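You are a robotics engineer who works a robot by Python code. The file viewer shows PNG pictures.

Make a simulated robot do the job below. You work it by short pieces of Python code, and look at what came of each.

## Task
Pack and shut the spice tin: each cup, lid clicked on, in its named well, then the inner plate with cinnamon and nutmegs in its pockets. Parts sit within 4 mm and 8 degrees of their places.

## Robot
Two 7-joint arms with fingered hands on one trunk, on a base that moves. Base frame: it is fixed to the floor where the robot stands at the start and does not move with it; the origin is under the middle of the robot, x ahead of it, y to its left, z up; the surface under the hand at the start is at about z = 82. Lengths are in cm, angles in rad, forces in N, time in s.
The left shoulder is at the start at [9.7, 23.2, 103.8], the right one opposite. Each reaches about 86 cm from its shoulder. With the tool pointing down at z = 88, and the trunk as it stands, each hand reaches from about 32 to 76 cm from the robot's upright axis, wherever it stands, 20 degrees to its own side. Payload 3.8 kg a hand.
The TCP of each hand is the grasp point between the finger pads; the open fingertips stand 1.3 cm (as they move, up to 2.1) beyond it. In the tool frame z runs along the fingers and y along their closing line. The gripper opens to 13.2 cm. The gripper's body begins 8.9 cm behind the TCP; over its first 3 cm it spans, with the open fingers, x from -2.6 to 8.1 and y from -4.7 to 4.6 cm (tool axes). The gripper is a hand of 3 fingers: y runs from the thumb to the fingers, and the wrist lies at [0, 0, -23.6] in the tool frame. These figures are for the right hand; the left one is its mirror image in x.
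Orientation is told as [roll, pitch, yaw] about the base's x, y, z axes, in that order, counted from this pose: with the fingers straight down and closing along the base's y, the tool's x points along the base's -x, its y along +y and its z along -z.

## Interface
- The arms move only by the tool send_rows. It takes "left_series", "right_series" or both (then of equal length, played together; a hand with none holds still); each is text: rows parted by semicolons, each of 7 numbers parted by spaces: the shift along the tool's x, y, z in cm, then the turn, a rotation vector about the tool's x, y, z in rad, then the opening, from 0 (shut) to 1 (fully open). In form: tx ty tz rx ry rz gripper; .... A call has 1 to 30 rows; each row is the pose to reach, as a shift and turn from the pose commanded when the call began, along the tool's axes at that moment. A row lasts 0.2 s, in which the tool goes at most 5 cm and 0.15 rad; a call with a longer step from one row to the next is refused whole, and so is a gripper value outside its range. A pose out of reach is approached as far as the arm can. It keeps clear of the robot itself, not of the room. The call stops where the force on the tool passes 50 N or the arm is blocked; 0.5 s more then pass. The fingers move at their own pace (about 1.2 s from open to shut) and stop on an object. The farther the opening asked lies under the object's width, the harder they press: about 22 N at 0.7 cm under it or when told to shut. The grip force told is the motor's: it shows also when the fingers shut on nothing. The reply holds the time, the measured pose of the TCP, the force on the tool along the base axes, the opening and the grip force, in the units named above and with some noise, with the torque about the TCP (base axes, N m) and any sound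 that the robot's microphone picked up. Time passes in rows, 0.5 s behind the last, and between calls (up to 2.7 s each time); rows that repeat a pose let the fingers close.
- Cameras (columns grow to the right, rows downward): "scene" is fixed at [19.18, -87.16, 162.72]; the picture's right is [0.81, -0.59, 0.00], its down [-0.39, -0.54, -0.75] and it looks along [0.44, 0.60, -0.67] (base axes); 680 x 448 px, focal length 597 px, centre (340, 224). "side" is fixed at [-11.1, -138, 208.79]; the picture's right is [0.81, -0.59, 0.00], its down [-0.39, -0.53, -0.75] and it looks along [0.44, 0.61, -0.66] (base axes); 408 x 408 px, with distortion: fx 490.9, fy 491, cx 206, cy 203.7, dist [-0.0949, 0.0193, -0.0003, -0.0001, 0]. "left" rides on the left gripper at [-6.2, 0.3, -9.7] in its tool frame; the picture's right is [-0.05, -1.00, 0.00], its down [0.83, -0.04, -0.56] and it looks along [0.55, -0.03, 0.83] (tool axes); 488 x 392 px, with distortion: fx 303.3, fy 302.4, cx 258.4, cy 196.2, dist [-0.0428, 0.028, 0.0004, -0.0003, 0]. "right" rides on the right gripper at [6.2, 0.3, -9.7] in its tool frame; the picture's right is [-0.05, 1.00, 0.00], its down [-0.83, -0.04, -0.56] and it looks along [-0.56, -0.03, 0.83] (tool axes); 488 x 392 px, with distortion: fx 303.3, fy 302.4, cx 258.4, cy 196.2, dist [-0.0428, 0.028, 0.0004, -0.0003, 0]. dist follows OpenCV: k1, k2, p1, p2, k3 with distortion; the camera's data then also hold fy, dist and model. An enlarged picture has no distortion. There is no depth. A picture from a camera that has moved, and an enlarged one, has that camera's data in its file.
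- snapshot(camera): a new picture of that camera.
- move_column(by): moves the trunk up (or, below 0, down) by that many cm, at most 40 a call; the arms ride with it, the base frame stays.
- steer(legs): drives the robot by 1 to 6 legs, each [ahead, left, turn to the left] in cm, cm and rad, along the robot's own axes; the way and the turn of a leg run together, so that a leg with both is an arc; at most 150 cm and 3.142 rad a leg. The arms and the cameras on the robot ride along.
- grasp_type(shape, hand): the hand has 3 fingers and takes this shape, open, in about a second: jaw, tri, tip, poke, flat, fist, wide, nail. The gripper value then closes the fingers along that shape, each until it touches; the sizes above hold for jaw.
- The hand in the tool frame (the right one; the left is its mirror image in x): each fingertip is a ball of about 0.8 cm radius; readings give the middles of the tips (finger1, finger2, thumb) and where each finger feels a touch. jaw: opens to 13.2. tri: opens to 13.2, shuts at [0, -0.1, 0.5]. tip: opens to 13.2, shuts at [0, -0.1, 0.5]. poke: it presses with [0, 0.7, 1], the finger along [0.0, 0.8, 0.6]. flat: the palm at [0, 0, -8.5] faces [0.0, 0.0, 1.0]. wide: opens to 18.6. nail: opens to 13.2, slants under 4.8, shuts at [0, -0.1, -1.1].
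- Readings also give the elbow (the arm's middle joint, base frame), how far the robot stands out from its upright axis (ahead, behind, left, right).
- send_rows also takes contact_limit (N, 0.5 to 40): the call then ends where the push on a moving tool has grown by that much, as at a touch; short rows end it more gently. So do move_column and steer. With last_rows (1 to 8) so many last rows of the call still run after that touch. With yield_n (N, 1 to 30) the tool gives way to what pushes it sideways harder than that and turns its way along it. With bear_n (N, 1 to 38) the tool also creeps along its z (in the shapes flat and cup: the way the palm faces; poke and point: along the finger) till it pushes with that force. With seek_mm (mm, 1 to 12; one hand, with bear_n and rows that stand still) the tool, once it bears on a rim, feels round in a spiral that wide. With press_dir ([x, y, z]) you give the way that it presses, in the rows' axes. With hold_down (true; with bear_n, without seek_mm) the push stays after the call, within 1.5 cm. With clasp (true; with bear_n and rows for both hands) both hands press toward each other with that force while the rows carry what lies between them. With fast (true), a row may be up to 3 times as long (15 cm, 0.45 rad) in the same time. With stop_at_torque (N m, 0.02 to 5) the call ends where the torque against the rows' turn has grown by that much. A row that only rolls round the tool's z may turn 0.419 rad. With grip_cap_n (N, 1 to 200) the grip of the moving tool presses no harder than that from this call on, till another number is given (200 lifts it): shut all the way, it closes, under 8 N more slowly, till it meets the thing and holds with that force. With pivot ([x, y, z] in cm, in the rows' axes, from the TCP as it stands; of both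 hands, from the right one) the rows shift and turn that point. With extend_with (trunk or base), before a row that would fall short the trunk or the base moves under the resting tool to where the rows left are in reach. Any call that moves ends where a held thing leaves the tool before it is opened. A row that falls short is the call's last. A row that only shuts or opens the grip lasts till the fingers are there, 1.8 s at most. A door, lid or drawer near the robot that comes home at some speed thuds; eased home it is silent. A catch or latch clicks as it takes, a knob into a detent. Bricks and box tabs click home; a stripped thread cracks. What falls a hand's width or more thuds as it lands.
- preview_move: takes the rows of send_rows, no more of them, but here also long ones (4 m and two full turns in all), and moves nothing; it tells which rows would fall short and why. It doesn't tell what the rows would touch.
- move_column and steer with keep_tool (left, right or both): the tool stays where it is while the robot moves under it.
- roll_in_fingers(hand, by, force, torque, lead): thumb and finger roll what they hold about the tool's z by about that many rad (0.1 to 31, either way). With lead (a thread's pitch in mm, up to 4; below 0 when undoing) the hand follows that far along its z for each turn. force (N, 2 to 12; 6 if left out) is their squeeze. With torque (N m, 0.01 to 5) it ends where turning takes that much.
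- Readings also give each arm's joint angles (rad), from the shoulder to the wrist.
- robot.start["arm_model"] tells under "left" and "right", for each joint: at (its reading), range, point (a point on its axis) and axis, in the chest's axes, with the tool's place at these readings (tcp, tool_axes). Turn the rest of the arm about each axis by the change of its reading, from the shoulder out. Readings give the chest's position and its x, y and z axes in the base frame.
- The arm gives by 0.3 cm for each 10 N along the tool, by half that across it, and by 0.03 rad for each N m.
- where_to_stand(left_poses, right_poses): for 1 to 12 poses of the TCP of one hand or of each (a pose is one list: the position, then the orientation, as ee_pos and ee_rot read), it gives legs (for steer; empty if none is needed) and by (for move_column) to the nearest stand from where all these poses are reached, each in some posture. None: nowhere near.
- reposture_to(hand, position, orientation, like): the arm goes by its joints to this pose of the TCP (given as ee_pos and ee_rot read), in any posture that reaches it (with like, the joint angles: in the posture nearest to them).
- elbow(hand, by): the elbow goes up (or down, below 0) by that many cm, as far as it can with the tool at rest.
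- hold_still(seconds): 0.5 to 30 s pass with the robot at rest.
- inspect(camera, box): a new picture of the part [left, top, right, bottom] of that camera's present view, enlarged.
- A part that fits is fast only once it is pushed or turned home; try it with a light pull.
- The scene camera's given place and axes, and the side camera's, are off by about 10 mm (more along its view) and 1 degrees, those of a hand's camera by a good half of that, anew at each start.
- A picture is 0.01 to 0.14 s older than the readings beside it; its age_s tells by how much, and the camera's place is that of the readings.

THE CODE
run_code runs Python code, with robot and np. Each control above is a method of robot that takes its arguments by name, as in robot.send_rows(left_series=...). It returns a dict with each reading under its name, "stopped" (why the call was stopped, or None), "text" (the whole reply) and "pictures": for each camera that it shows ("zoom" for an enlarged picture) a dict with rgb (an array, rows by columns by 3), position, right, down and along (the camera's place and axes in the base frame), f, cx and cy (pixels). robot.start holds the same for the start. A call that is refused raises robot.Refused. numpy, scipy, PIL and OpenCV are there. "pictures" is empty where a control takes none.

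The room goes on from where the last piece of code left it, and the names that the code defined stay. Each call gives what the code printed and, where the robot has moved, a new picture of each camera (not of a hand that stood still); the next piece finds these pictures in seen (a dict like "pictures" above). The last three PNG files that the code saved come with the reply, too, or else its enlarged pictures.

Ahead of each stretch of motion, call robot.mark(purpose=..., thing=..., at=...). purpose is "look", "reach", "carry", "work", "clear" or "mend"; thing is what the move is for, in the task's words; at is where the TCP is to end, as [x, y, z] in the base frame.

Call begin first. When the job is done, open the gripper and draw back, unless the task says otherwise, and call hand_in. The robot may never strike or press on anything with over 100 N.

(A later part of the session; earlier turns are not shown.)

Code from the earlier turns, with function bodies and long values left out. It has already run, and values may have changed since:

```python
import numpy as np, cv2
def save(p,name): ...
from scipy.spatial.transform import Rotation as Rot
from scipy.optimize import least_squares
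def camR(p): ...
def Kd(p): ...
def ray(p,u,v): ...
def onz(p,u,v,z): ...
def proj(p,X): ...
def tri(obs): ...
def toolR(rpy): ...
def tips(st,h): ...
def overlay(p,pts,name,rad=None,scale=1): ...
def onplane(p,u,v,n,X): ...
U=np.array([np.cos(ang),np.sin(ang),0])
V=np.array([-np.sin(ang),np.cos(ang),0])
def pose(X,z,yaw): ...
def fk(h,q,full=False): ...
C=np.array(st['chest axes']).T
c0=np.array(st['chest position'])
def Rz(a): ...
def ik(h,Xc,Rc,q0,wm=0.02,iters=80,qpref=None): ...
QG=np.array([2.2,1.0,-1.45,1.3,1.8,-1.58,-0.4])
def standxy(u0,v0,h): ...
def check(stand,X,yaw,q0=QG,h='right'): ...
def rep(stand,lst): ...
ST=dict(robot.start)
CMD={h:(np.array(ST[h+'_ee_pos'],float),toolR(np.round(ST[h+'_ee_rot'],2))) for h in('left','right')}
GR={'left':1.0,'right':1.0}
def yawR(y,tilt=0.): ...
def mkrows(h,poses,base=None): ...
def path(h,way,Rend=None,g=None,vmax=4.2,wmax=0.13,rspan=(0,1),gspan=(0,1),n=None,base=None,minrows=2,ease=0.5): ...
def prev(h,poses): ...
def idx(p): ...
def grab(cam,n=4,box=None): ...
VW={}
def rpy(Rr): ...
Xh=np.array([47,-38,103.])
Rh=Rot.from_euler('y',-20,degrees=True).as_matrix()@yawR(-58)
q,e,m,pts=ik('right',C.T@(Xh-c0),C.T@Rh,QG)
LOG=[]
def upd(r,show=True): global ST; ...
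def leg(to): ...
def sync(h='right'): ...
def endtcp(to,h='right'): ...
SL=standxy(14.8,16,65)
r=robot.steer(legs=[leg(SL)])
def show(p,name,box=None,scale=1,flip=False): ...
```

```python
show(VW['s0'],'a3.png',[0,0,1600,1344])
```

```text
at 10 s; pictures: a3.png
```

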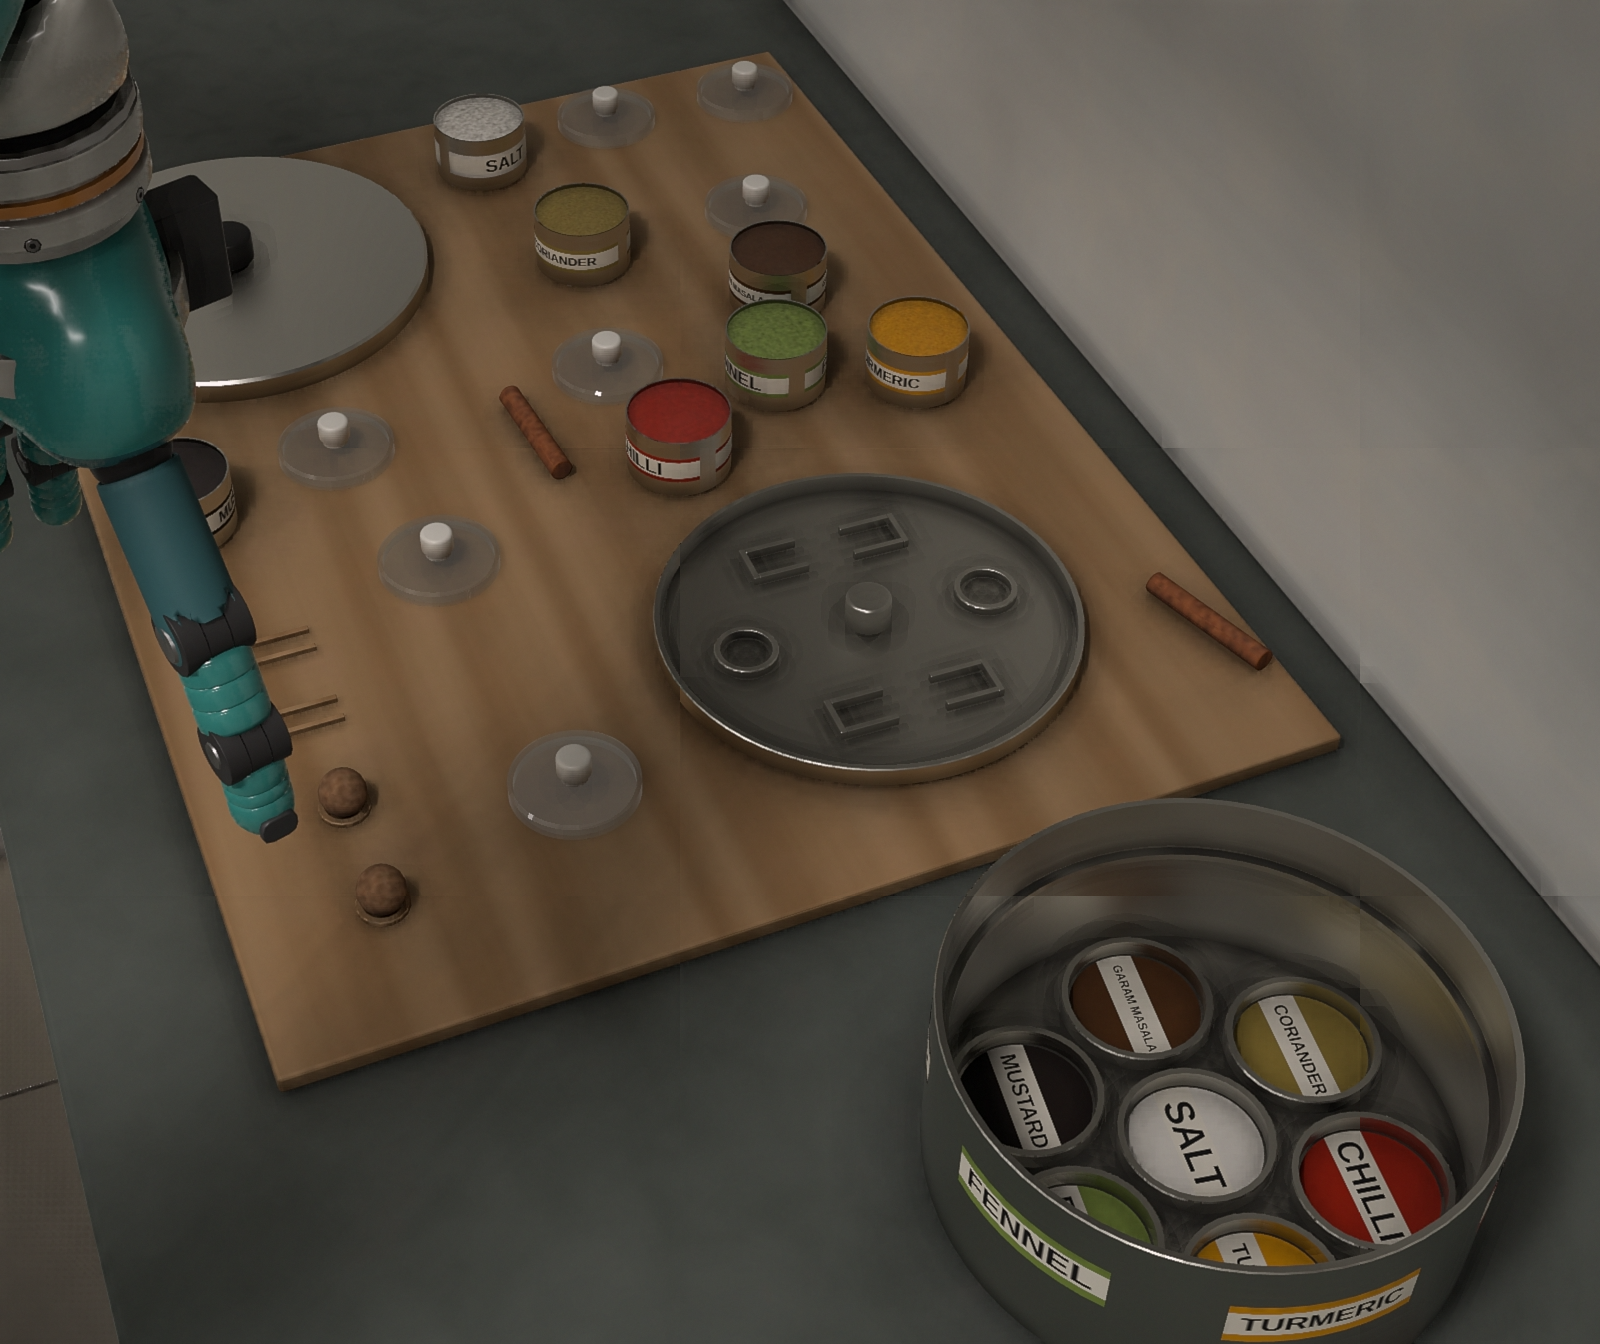

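```python
CAL={'right':np.zeros(6),'scene':np.zeros(6)}; VC={}
def cp(p,cal=None,vc=None):
    c=(CAL[p['cam']] if cal is None else cal).copy()
    if vc is not None: c=c+vc
    Rm=camR(p); u_,s_,vt=np.linalg.svd(Rm); Rm=u_@vt
    return np.array(p['position'])+Rm.T@c[:3], Rot.from_rotvec(c[3:]).as_matrix()@Rm, p['f'],p['cx'],p['cy']
def cam(n): return cp(VW[n],None,VC.get(n)) if isinstance(n,str) else cp(n)
def pj(c,X):
    Y=(np.atleast_2d(X)-c[0])@c[1].T; return np.c_[c[2]*Y[:,0]/Y[:,2]+c[3],c[2]*Y[:,1]/Y[:,2]+c[4]]
def bp(c,uv,z):
    uv=np.atleast_2d(np.array(uv,float)); r=np.c_[(uv[:,0]-c[3])/c[2],(uv[:,1]-c[4])/c[2],np.ones(len(uv))]@c[1]
    return c[0]+r*((z-c[0][2])/r[:,2])[:,None]
def cres(c,uv,Cc):
    rho=lambda w: np.linalg.norm(bp(c,w,Cc[2])[:,:2]-Cc[:2],axis=1)
    r0=rho(uv); g=np.hypot(rho(uv+[.5,0])-r0,rho(uv+[0,.5])-r0)*2
    return (r0-Cc[3])/g
PO={'bc_nr':{'r0':(1211,355),'s0':(281,1081)},'bc_fr':{'r0':(953,1231),'r1':(1550,791),'s0':(1340,735)},'bc_fl':{'r2':(1196,836),'s0':(768,52)},
'FenFb':{'r0':(677,835),'r1':(845,882),'s0':(959,1180)},'FenFt':{'r0':(665,870),'r1':(858,930),'s0':(961,1146)},'FenLb':{'r0':(510,855),'s0':(1105,1306)},'FenLt':{'r0':(492,888),'s0':(1110,1274)},
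'MusDb':{'r0':(775,866),'r1':(947,803)},'MusDt':{'r0':(766,902),'r1':(967,854)},
'nut1':{'r0':(1341,577),'s0':(381,889)},'nut2':{'r0':(1490,608),'s0':(343,792)},
'ringN':{'r0':(1341,987),'r1':(1703,125),'s0':(746,650)},'ringF':{'r0':(1251,1154),'r1':(1797,409),'s0':(985,590)},
'kG':{'r0':(1336,816),'s0':(573,756)},'kA':{'r2':(1126,626),'s0':(604,94)},'kB':{'r2':(1105,837),'s0':(744,68)},'kC':{'r2':(731,838),'s0':(756,183)},'kD':{'r2':(61,520),'s0':(606,341)},
'salt':{'r2':(1080,369),'s0':(479,117)},'coriander':{'r2':(602,555),'s0':(581,209)},'chilli':{'r0':(1623,1109),'s0':(679,410)},'fennel':{'r0':(1632,1216),'s0':(777,329)},'turmeric':{'r0':(1525,1289),'s0':(918,326)},
'wchilli':{'r0':(592,1033),'r1':(1049,1002),'s0':(1373,1180)},'wcor':{'r0':(724,1068),'r1':(1181,912),'s0':(1302,1040)}}
PT={};CO={};CI={}
def BA(verbose=True,zeq=(),req=(),extra=None):
    views=sorted({v for o in list(PO.values())+list(CO.values()) for v in o})
    for k,o in PO.items():
        if k not in PT: PT[k]=tri([(VW[v],*uv) for v,uv in o.items()])[0]
    pk=list(PO);ck=list(CO)
    x0=np.r_[CAL['right'],CAL['scene'],np.concatenate([VC.get(v,np.zeros(6)) for v in views]),np.ravel([PT[k] for k in pk]),np.ravel([CI[k] for k in ck])]
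    def un(x):
        cal={'right':x[:6],'scene':x[6:12]}; i=12; vc={v:x[i+6*j:i+6*j+6] for j,v in enumerate(views)}; i+=6*len(views)
        pt={k:x[i+3*j:i+3*j+3] for j,k in enumerate(pk)}; i+=3*len(pk); ci={k:x[i+4*j:i+4*j+4] for j,k in enumerate(ck)}
        return cal,vc,pt,ci
    def f(x,det=None):
        cal,vc,pt,ci=un(x); cs={v:cp(VW[v],cal[VW[v]['cam']],vc[v]) for v in views}
        res=[cal['right']/np.r_[[.6]*3,[.012]*3],cal['scene']/np.r_[[1.2,1.2,2.5],[.02]*3]]
        res+=[vc[v]/(np.r_[[.02]*3,[.0007]*3] if VW[v]['cam']=='right' else np.r_[[.002]*3,[.00005]*3]) for v in views]
        for k in pk:
            for v,uv in PO[k].items():
                e=(pj(cs[v],pt[k])[0]-uv); res.append(e/2.0)
                if det is not None: det.setdefault(k,{})[v]=e.round(1).tolist()
        for k in ck:
            for v,uv in CO[k].items():
                e=cres(cs[v],uv,ci[k]); res.append(e/0.7*np.sqrt(min(1,12/len(e))))
                if det is not None: det.setdefault('C:'+k,{})[v]=(round(float(np.sqrt(np.mean(e**2))),2),len(e))
        get=lambda k: ci[k] if k in ci else pt[k]
        for g in zeq: z=np.array([get(k)[2] for k in g]); res.append((z-z.mean())/.02)
        for g in req: z=np.array([ci[k][3] for k in g]); res.append((z-z.mean())/.005)
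        if extra: res.append(extra(pt,ci))
        return np.concatenate(res)
    s=least_squares(f,x0,loss='soft_l1',x_scale='jac',max_nfev=40); cal,vc,pt,ci=un(s.x)
    CAL.update(cal);VC.update(vc);PT.update(pt);CI.update(ci)
    sd=np.sqrt(np.diag(np.linalg.inv(s.jac.T@s.jac))); det={}; f(s.x,det)
    print('right',CAL['right'][:3],np.degrees(CAL['right'][3:]),'sd',sd[:3],np.degrees(sd[3:6])); print('scene',CAL['scene'][:3],np.degrees(CAL['scene'][3:]),'sd',sd[6:9],'cost',s.cost)
    _,_,sp,sc=un(sd)
    if verbose:
        for k in pk: print(k,PT[k],sp[k],det[k])
    for k in ck: print(k,CI[k],sc[k],det['C:'+k])
BA(zeq=[['bc_nr','bc_fr','bc_fl'],['kG','kA','kB','kC','kD'],['salt','coriander','chilli','fennel','turmeric'],['nut1','nut2'],['wchilli','wcor'],['ringN','ringF'],['FenFb','FenLb','MusDb'],['FenFt','FenLt','MusDt']])
```

```text
right [ 0.26  0.52 -1.56] [-0.21 -0.72 -0.32] sd [0.32 0.49 0.85] [0.18 0.21 0.13]
scene [ 0.35 -0.41 -1.17] [-0.1  -0.   -1.05] sd [0.5  0.85 0.51] cost 13.014234019319362
bc_nr [ 39.44 -32.72  85.02] [0.19 0.29 1.11] {'r0': [-0.2, 0.7], 's0': [-0.9, 0.2]}
bc_fr [ 86.89 -45.55  85.02] [0.49 0.35 1.11] {'r0': [-0.5, 0.8], 'r1': [-0.1, 0.1], 's0': [-0.6, -0.2]}
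bc_fl [104.13  17.34  85.02] [0.53 0.16 1.11] {'r2': [-0.1, -1.0], 's0': [1.3, -0.3]}
FenFb [ 56.13 -53.9   88.33] [0.26 0.38 1.09] {'r0': [-0.5, 1.2], 'r1': [-1.2, -1.3], 's0': [0.5, -0.6]}
FenFt [ 56.09 -53.85  90.42] [0.26 0.38 1.07] {'r0': [0.3, -2.4], 'r1': [0.5, 0.7], 's0': [0.4, -0.3]}
FenLb [ 56.7  -60.78  88.33] [0.27 0.42 1.09] {'r0': [0.1, 1.0], 's0': [-0.5, 0.6]}
FenLt [ 56.68 -60.75  90.42] [0.27 0.41 1.08] {'r0': [-0.1, 0.1], 's0': [-0.1, -0.1]}
MusDb [ 57.83 -50.24  88.33] [0.27 0.36 1.09] {'r0': [0.0, -0.4], 'r1': [0.2, 0.2]}
MusDt [ 57.9  -50.29  90.42] [0.28 0.36 1.08] {'r0': [-0.5, -2.3], 'r1': [1.2, 0.2]}
nut1 [ 47.27 -27.86  86.43] [0.24 0.3  1.12] {'r0': [-0.1, 0.2], 's0': [-0.3, 0.0]}
nut2 [ 48.84 -22.15  86.43] [0.25 0.3  1.12] {'r0': [-0.3, 0.0], 's0': [-0.3, -0.3]}
ringN [ 68.52 -25.55  85.77] [0.36 0.26 1.14] {'r0': [1.3, -0.8], 'r1': [0.8, 0.9], 's0': [-0.1, 1.9]}
ringF [ 80.22 -29.18  85.77] [0.45 0.28 1.14] {'r0': [0.2, -1.5], 'r1': [-0.1, 0.4], 's0': [0.2, -1.0]}
kG [ 57.64 -27.17  87.1 ] [0.27 0.28 1.1 ] {'r0': [0.8, 0.4], 's0': [0.3, 1.3]}
kA [90.96 16.69 87.1 ] [0.44 0.14 1.1 ] {'r2': [0.3, -1.0], 's0': [3.5, 0.6]}
kB [99.37 13.89 87.1 ] [0.5  0.15 1.1 ] {'r2': [0.3, -0.1], 's0': [0.3, 1.0]}
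kC [92.08  3.53 87.1 ] [0.44 0.18 1.1 ] {'r2': [-0.2, 0.2], 's0': [-0.3, -0.7]}
kD [76.52 -3.26 87.1 ] [0.33 0.22 1.1 ] {'r2': [-0.3, 0.1], 's0': [-0.3, -3.1]}
salt [81.92 17.05 88.71] [0.39 0.15 1.11] {'r2': [0.2, 0.2], 's0': [-0.4, 1.4]}
coriander [81.2   5.67 88.71] [0.38 0.17 1.11] {'r2': [-0.2, 0.4], 's0': [-1.3, -1.0]}
chilli [ 74.64 -12.27  88.71] [0.39 0.26 1.11] {'r0': [0.3, 1.4], 's0': [-0.4, 1.2]}
fennel [82.84 -9.94 88.71] [0.44 0.26 1.11] {'r0': [0.0, -0.1], 's0': [0.1, 0.0]}
turmeric [ 88.83 -14.31  88.71] [0.49 0.27 1.11] {'r0': [0.5, -0.6], 's0': [0.6, 0.1]}
wchilli [ 70.2  -61.92  84.94] [0.36 0.44 1.1 ] {'r0': [-0.9, 1.1], 'r1': [-0.2, -1.2], 's0': [-0.2, -0.0]}
wcor [ 73.02 -55.87  84.94] [0.38 0.4  1.1 ] {'r0': [0.7, 0.4], 'r1': [-3.1, -0.3], 's0': [0.6, -1.2]}
at 10 s; pictures: none, as the robot has not moved
```

```python
Lc=seen['left'] if 'left' in seen else robot.snapshot(camera='left')['pictures']['left']
print('wall line v',onz(Lc,5,106,0)@V,onz(Lc,140,3,0)@V,'counter edge u',onz(Lc,256,0,83)@U,onz(Lc,467,390,83)@U)
SL=standxy(13.2,17.3,65); print(leg(SL),endtcp(SL))
robot.mark(purpose='reach',thing='cup lid',at=endtcp(SL))
r=robot.steer(legs=[leg(SL)]); upd(r); print(r['robot x, y, heading'],r['chest position'],r['left_elbow'],np.array(r['left_elbow'])@V); sync(); sync('left')
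VW['r3']=grab('right',4); show(VW['r3'],'a1.png',[0,0,1400,1150])
```

```text
wall line v 72.64573478588518 72.73666875834635 counter edge u 40.31648423752615 46.0008767400691
[3.6250004000928606, 2.4647663051620397, 0.12644732123320446] [76.8, 23.8, 103.0]
t 10.9 stopped None | pos [76.73, 23.75, 103.02] rot [0.299, -0.184, -0.18] F [0.2, -0.2, -0.5] T [-0.01, 0.01, 0.01] gap 13.19 grip 0.1
   q [1.824, 1.88, -0.702, 1.958, 1.831, -1.691, 0.093] tips [[1.15, 7.36, 0.53], [-1.15, 7.42, 0.46], [-0.01, -7.5, 0.38]]
    {'stops so far': 1}
[17.28, 12.92, 0.859] [20.6, 16.78, 102.79] [22.87, 59.15, 118.39] 63.13184900059422
at 11 s; pictures: scene, right, left, side, a1.png
```

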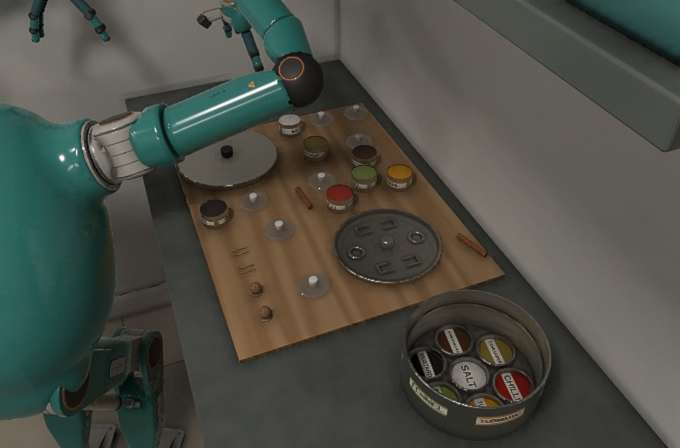

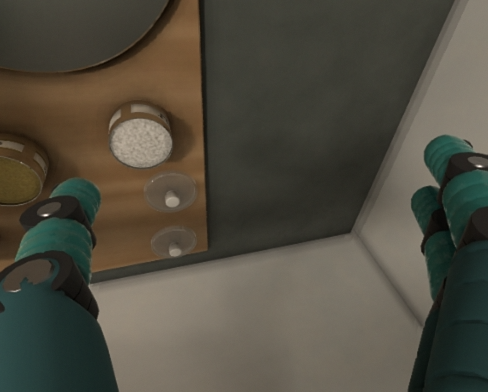

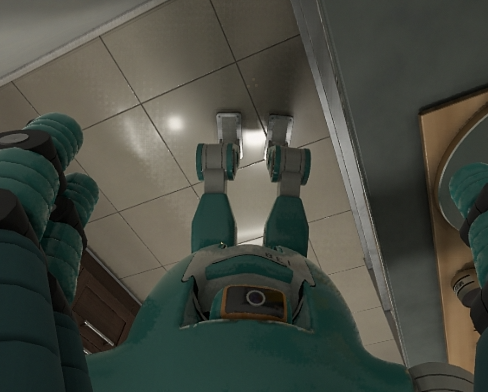

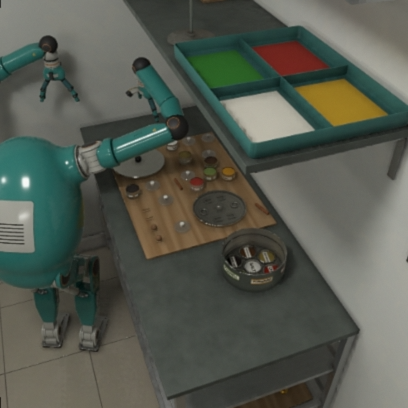

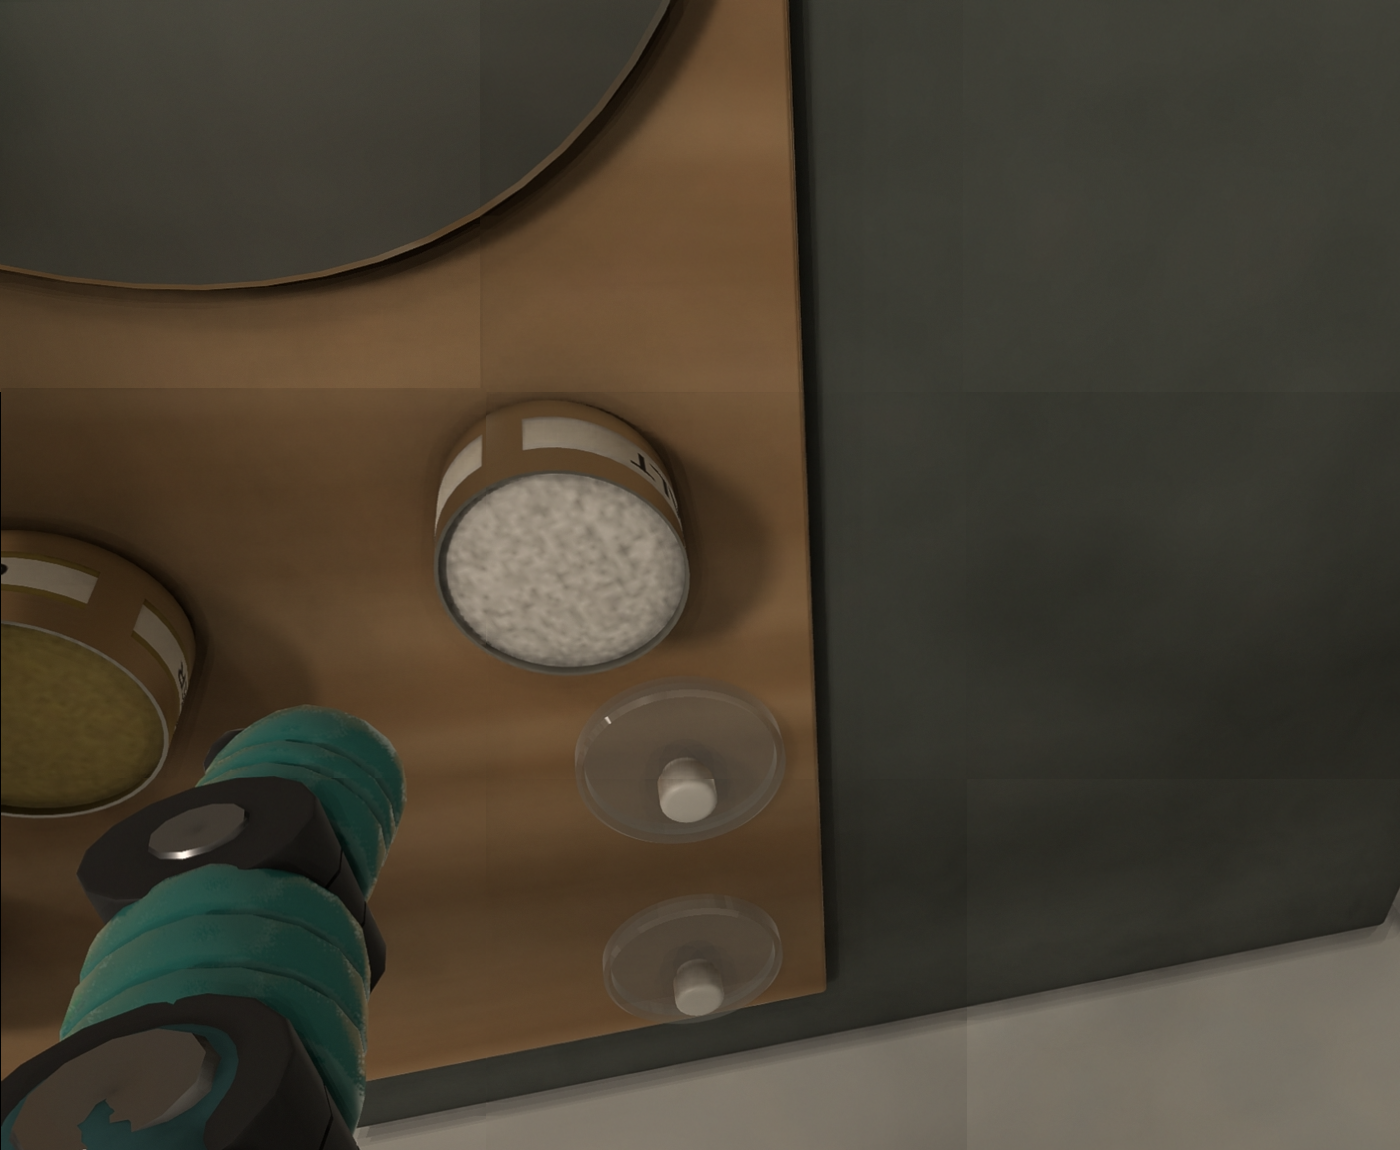

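```python
from scipy.ndimage import map_coordinates, gaussian_filter
VW['s3']=grab('scene',4,[170,90,340,202])
def circ(Cc,n=90,a0=0,a1=360):
    t=np.radians(np.linspace(a0,a1,n,endpoint=False)); return np.c_[Cc[0]+Cc[3]*np.cos(t),Cc[1]+Cc[3]*np.sin(t),np.full(n,Cc[2])]
def edges(vn,Cc,w=8,n=90,mode='strong',thr=2.0,a0=0,a1=360,frac=.45,sig=.8):
    p=VW[vn] if isinstance(vn,str) else vn; c=cam(vn)
    if 'sm' not in p: p['sm']=gaussian_filter(p['rgb'].astype(np.float32),(sig,sig,0))
    im=p['sm']; P=pj(c,circ(Cc,n,a0,a1)); P2=pj(c,circ(Cc,n,a0+.1,a1+.1)); Po=pj(c,circ(np.r_[Cc[:3],Cc[3]*1.01],n,a0,a1))
    T=P2-P;T/=np.linalg.norm(T,axis=1)[:,None]; N=np.c_[T[:,1],-T[:,0]]; N*=np.sign(((Po-P)*N).sum(1))[:,None]
    s=np.arange(-w,w+.01,.5); out=[]
    for p0,nn,tt in zip(P,N,T):
        if not(w+3<p0[0]<im.shape[1]-w-20 and w+3<p0[1]<im.shape[0]-w-15): continue
        prof=0
        for o in(-1.5,0,1.5):
            Q=p0+np.outer(s,nn)+o*tt; prof=prof+np.stack([map_coordinates(im[...,k],[Q[:,1],Q[:,0]],order=1) for k in range(3)],1)/3
        gv=np.gradient(prof,.5,axis=0); g=np.linalg.norm(gv,axis=1)
        if mode=='dark_out': g=np.maximum(-gv.sum(1),0)/1.7
        if mode=='bright_out': g=np.maximum(gv.sum(1),0)/1.7
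        if mode=='brown_out': g=np.maximum(gv[:,0]-gv[:,2],0)
        pk=[i for i in range(1,len(g)-1) if g[i]>=g[i-1] and g[i]>g[i+1] and g[i]>thr and g[i]>frac*g.max()]
        if not pk: continue
        i=pk[-1] if mode=='outer' else pk[0] if mode=='inner' else min(pk,key=lambda j:abs(s[j])) if mode=='near' else max(pk,key=lambda j:g[j])
        d=(g[i-1]-g[i+1])/(2*(g[i-1]-2*g[i]+g[i+1])); out.append(p0+(s[i]+.5*d)*nn)
    return np.array(out)
def fitc(vn,E,Cc,free=(0,1,3),tol=1.0,trials=300):
    c=cam(vn); Cc=np.array(Cc,float); B=bp(c,E,Cc[2])[:,:2]; best=None; rg_=np.random.default_rng(1)
    sc=np.linalg.norm(Cc[:3]-c[0])/c[2]*1.3
    for t in range(trials):
        i=rg_.choice(len(B),3,replace=False); A=np.c_[2*B[i],np.ones(3)]
        if abs(np.linalg.det(A))<1e-3: continue
        x=np.linalg.solve(A,(B[i]**2).sum(1)); r=np.sqrt(max(x[2]+x[0]**2+x[1]**2,0))
        if abs(r/Cc[3]-1)>.15: continue
        k=(np.abs(np.linalg.norm(B-x[:2],axis=1)-r)<tol*sc).sum()
        if best is None or k>best[0]: best=(k,x[0],x[1],r)
    C2=np.array([best[1],best[2],Cc[2],best[3] if 3 in free else Cc[3]]); free=list(free)
    inl=np.abs(np.linalg.norm(B-[best[1],best[2]],axis=1)-best[3])<tol*sc
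    for it in range(3):
        def f(x): D_=C2.copy();D_[free]=x; return cres(c,E[inl],D_)
        C2[free]=least_squares(f,C2[free],loss='soft_l1').x; inl=np.abs(cres(c,E,C2))<tol*1.3
    return C2,E[inl]
def findc(vn,Cc,w=8,mode='outer',free=(0,1,3),**k):
    E=edges(vn,Cc,w,mode=mode,**k); C2,E=fitc(vn,E,Cc,free)
    k2=dict(k); k2['frac']=.3
    E=edges(vn,C2,2.5,mode=mode if mode.endswith('_out') else 'near',**k2); return fitc(vn,E,C2,free)
def crop(vn,Cs,Es=(),size=400,pad=.15,lw=1):
    p=VW[vn] if isinstance(vn,str) else vn; c=cam(vn); Ps=[pj(c,circ(Cc,72)) for Cc in Cs]; A=np.vstack(Ps); m=(A.max(0)+A.min(0))/2; h=(A.max(0)-A.min(0)).max()*(.5+pad); s=size/2/h
    M=np.array([[s,0,size/2-s*m[0]],[0,s,size/2-s*m[1]]]); im=cv2.warpAffine(p['rgb'],M,(size,size),flags=cv2.INTER_CUBIC if s>1 else cv2.INTER_AREA)
    im=np.clip(im*(min(2.0,120/max(im.mean(),1))),0,255).astype(np.uint8)
    for P in Ps:
        for q in (P*s+M[:,2])[::2]: cv2.circle(im,tuple(np.int32(np.round(q*16))),12*lw,(0,255,255),-1,cv2.LINE_AA,4)
    for E in Es:
        for q in E*s+M[:,2]: cv2.circle(im,tuple(np.int32(np.round(q*16))),10*lw,(255,0,255),-1,cv2.LINE_AA,4)
    if isinstance(vn,str): cv2.putText(im,vn,(4,16),0,.6,(255,255,255),1)
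    return im
def sheet(ims,name,nc=4):
    ims=list(ims)
    while len(ims)%nc and len(ims)>nc: ims.append(np.zeros_like(ims[0]))
    save(np.vstack([np.hstack(ims[i:i+nc]) for i in range(0,len(ims),nc)]),name)
PO['bc_fl']['r3']=(826,990); PO['kA']['r3']=(688,801); PO['kB']['r3']=(700,998); PO['salt']['r3']=(565,572)
ZEQ=[['bc_nr','bc_fr','bc_fl'],['kG','kA','kB','kC','kD'],['nut1','nut2'],['wchilli','wcor'],['ringN','ringF'],['FenFb','FenLb','MusDb'],['FenFt','FenLt','MusDt']]
ims=[]
for k,vs in {'salt':['r2','r3','s0'],'coriander':['r2','r3','s0'],'chilli':['r0','s0'],'fennel':['r0','s0'],'turmeric':['r0','s0']}.items():
    CI['c_'+k]=np.r_[PT[k],2.66]; CO['c_'+k]={}
    for v in vs:
        C2,E=findc(v,CI['c_'+k],w=6 if v in('r2','r3') else 4,frac=.25); CO['c_'+k][v]=E; print(k,v,C2,len(E)); ims.append(crop(v,[C2],[E]))
sheet(ims,'a1.png')
print('wall',bp(cam('r3'),[(370,1128),(1385,922)],84)@U,bp(cam('r3'),[(1385,922)],84)@V)
```

```text
salt r2 [82.11 17.03 88.71  2.63] 90
salt r3 [81.94 17.24 88.71  2.59] 51
salt s0 [82.04 17.28 88.71  2.66] 87
coriander r2 [81.34  5.66 88.71  2.63] 89
coriander r3 [81.55  5.96 88.71  2.29] 24
coriander s0 [81.15  5.5  88.71  2.66] 73
chilli r0 [ 74.75 -12.3   88.71   2.65] 68
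chilli s0 [ 74.68 -12.16  88.71   2.58] 90
fennel r0 [82.9  -9.92 88.71  2.63] 90
fennel s0 [82.87 -9.9  88.71  2.63] 88
turmeric r0 [ 89.06 -14.25  88.71   2.69] 72
turmeric s0 [ 88.84 -14.28  88.71   2.58] 90
wall [99.5  99.53] [71.72]
at 11 s; pictures: a1.png
```

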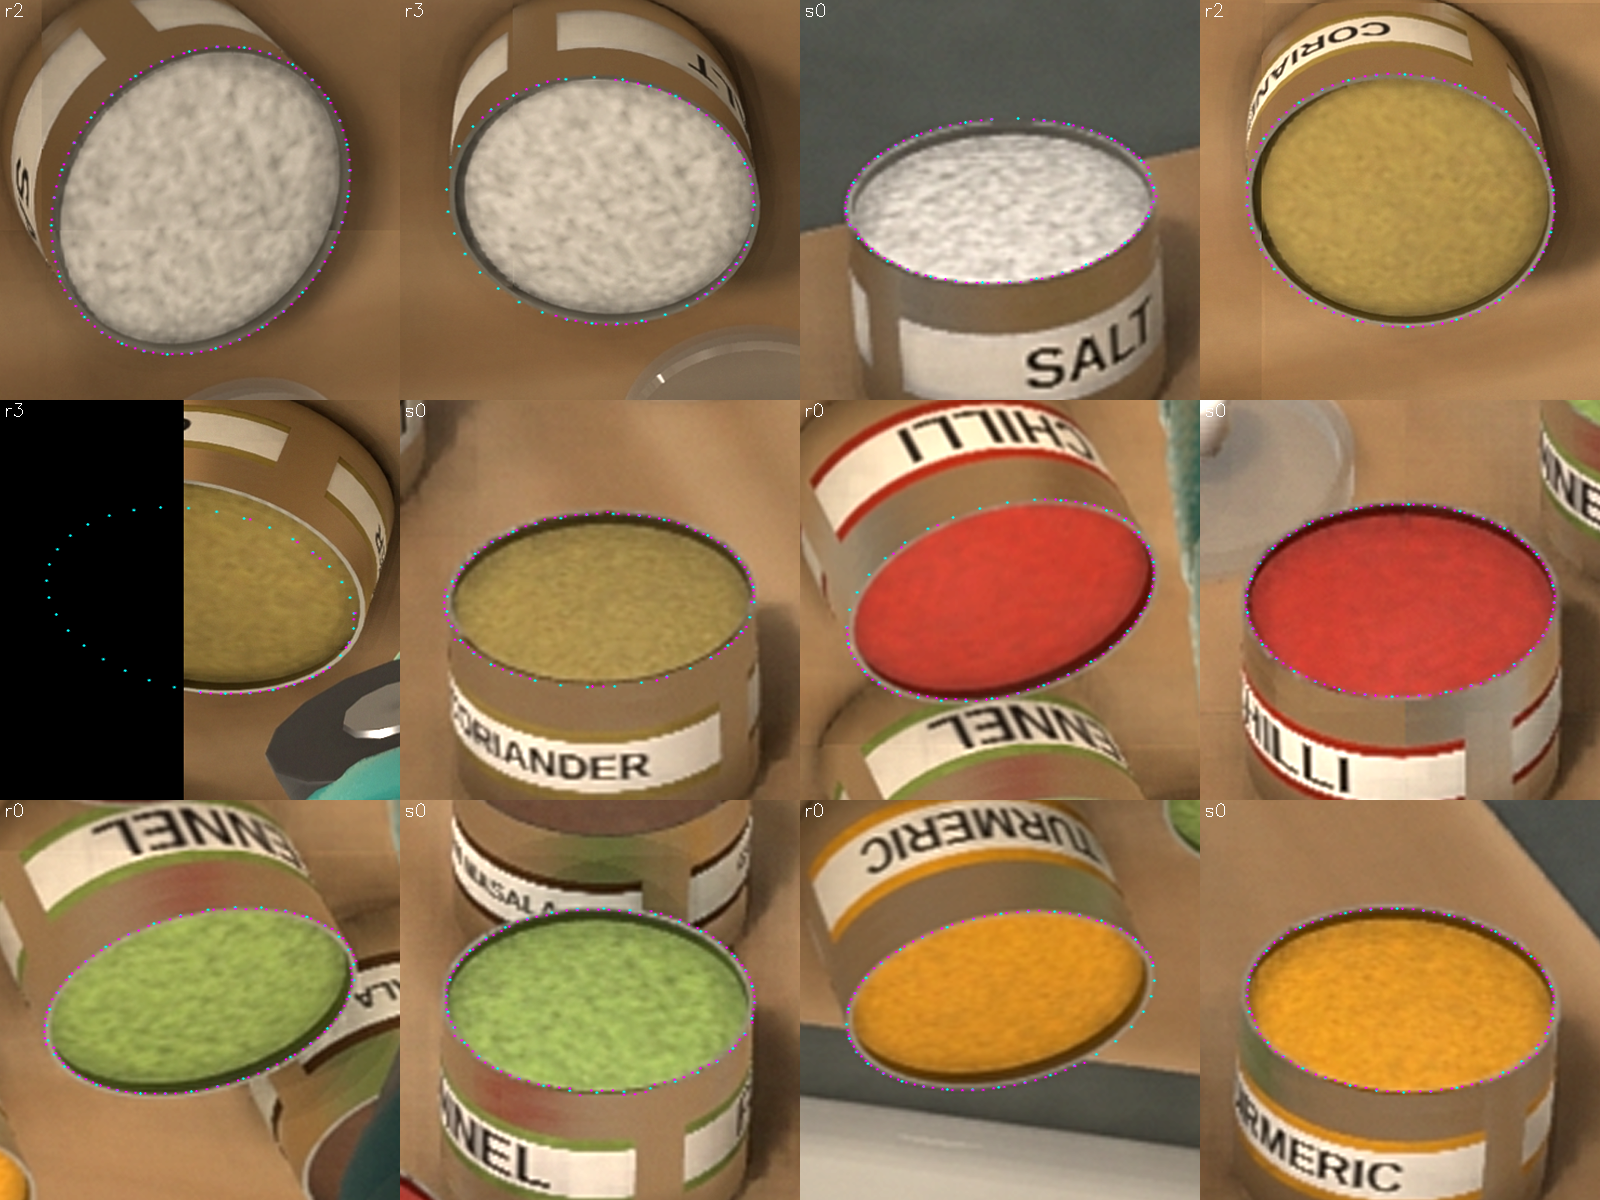

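```python
CO.clear();CI.clear()
BA(verbose=False,zeq=ZEQ+[['salt','coriander','chilli','fennel','turmeric']]); print(PT['kB'],PT['bc_fl'])
def go(poses,h='right',quiet=False,other=None,**kw):
    r=None
    for i in range(0,len(poses),30):
        ch=poses[i:i+30]; a={h+'_series':mkrows(h,ch)}
        if other is not None: oh='left' if h=='right' else 'right'; a[oh+'_series']=mkrows(oh,other[i:i+30])
        r=robot.send_rows(**a,**kw); upd(r,not quiet)
        GR[h]=ch[-1][2]
        if other is not None: CMD[oh]=(np.array(other[i:i+30][-1][0]),other[i:i+30][-1][1]); GR[oh]=other[i:i+30][-1][2]
        if r['stopped']: sync(h); break
        CMD[h]=(np.array(ch[-1][0],float),ch[-1][1])
    return r
def mark(p,t,X): robot.mark(purpose=p,thing=t,at=[round(float(a),1) for a in X])
Xg=np.r_[PT['kB'][:2],93.0]
ps=path('right',[(90,17.5,100),Xg],yawR(-60),g=0.27,gspan=(0,.8),rspan=(0,.9)); r=prev('right',ps); print(r['text'])
```

```text
right [ 0.02 -0.26 -0.25] [-0.1  -0.43 -0.08] sd [0.23 0.31 0.51] [0.16 0.17 0.11]
scene [ 0.06  0.36 -1.3 ] [ 0.24 -0.52 -0.69] sd [0.47 0.58 0.42] cost 9.877735560276655
[100.47  13.86  84.97] [105.33  17.37  82.8 ]
11 rows: every row is in reach
every row is in reach
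right fingertips at the last pose, as now bent (base frame): [[106.3, 18.6, 92.4], [107.5, 16.5, 92.4], [94.0, 10.1, 92.5]]
at 11 s; pictures: scene, side
```

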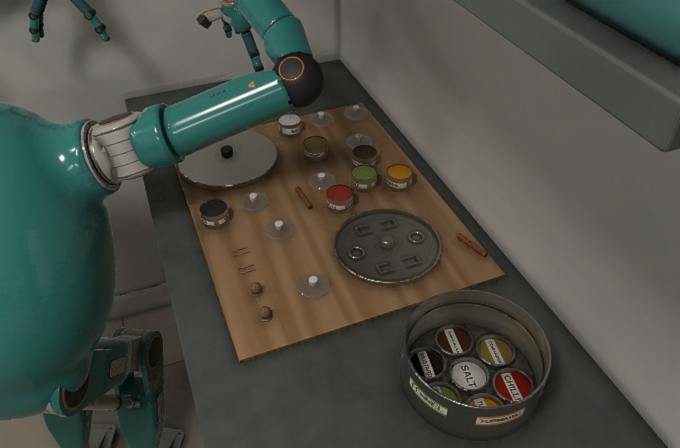

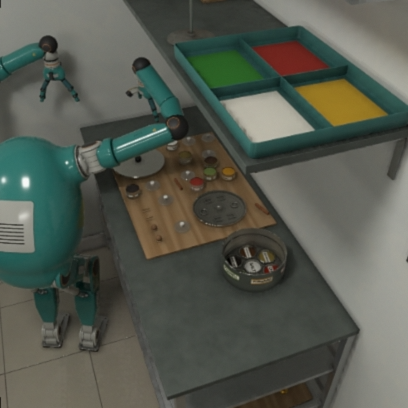

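```python
print('wall',bp(cam('r3'),[(370,1128),(1385,922)],82)@U)
Xg=np.r_[PT['kB'][:2],91.5]
ps=path('right',[(90,17.5,99.5),Xg],yawR(-60),g=0.27,gspan=(0,.6),rspan=(0,.9))
mark('reach','cup lid',Xg); r=go(ps); print(Xg)
VW['r4']=grab('right',4); VW['s4']=grab('scene',6,[290,60,400,134]); show(VW['r4'],'a1.png',scale=.75); show(VW['s4'],'a2.png')
```

```text
wall [100.87 100.55]
t 13.5 stopped None | pos [100.48, 13.87, 91.4] rot [0.0, 0.0, -1.044] F [-0.1, 0.2, -0.3] T [0.0, 0.03, 0.01] gap 3.38 grip 0.1
   q [1.84, 1.435, -0.878, 0.613, 1.368, -1.85, -0.056] tips [[1.17, 2.4, 0.51], [-1.17, 2.39, 0.54], [0.0, -2.67, 0.43]]
    {"right joints allow a turn about the tool's z of": [2.967, -2.967], 'stops so far': 1}
[100.47  13.86  91.5 ]
at 13 s; pictures: scene, right, side, a1.png, a2.png
```

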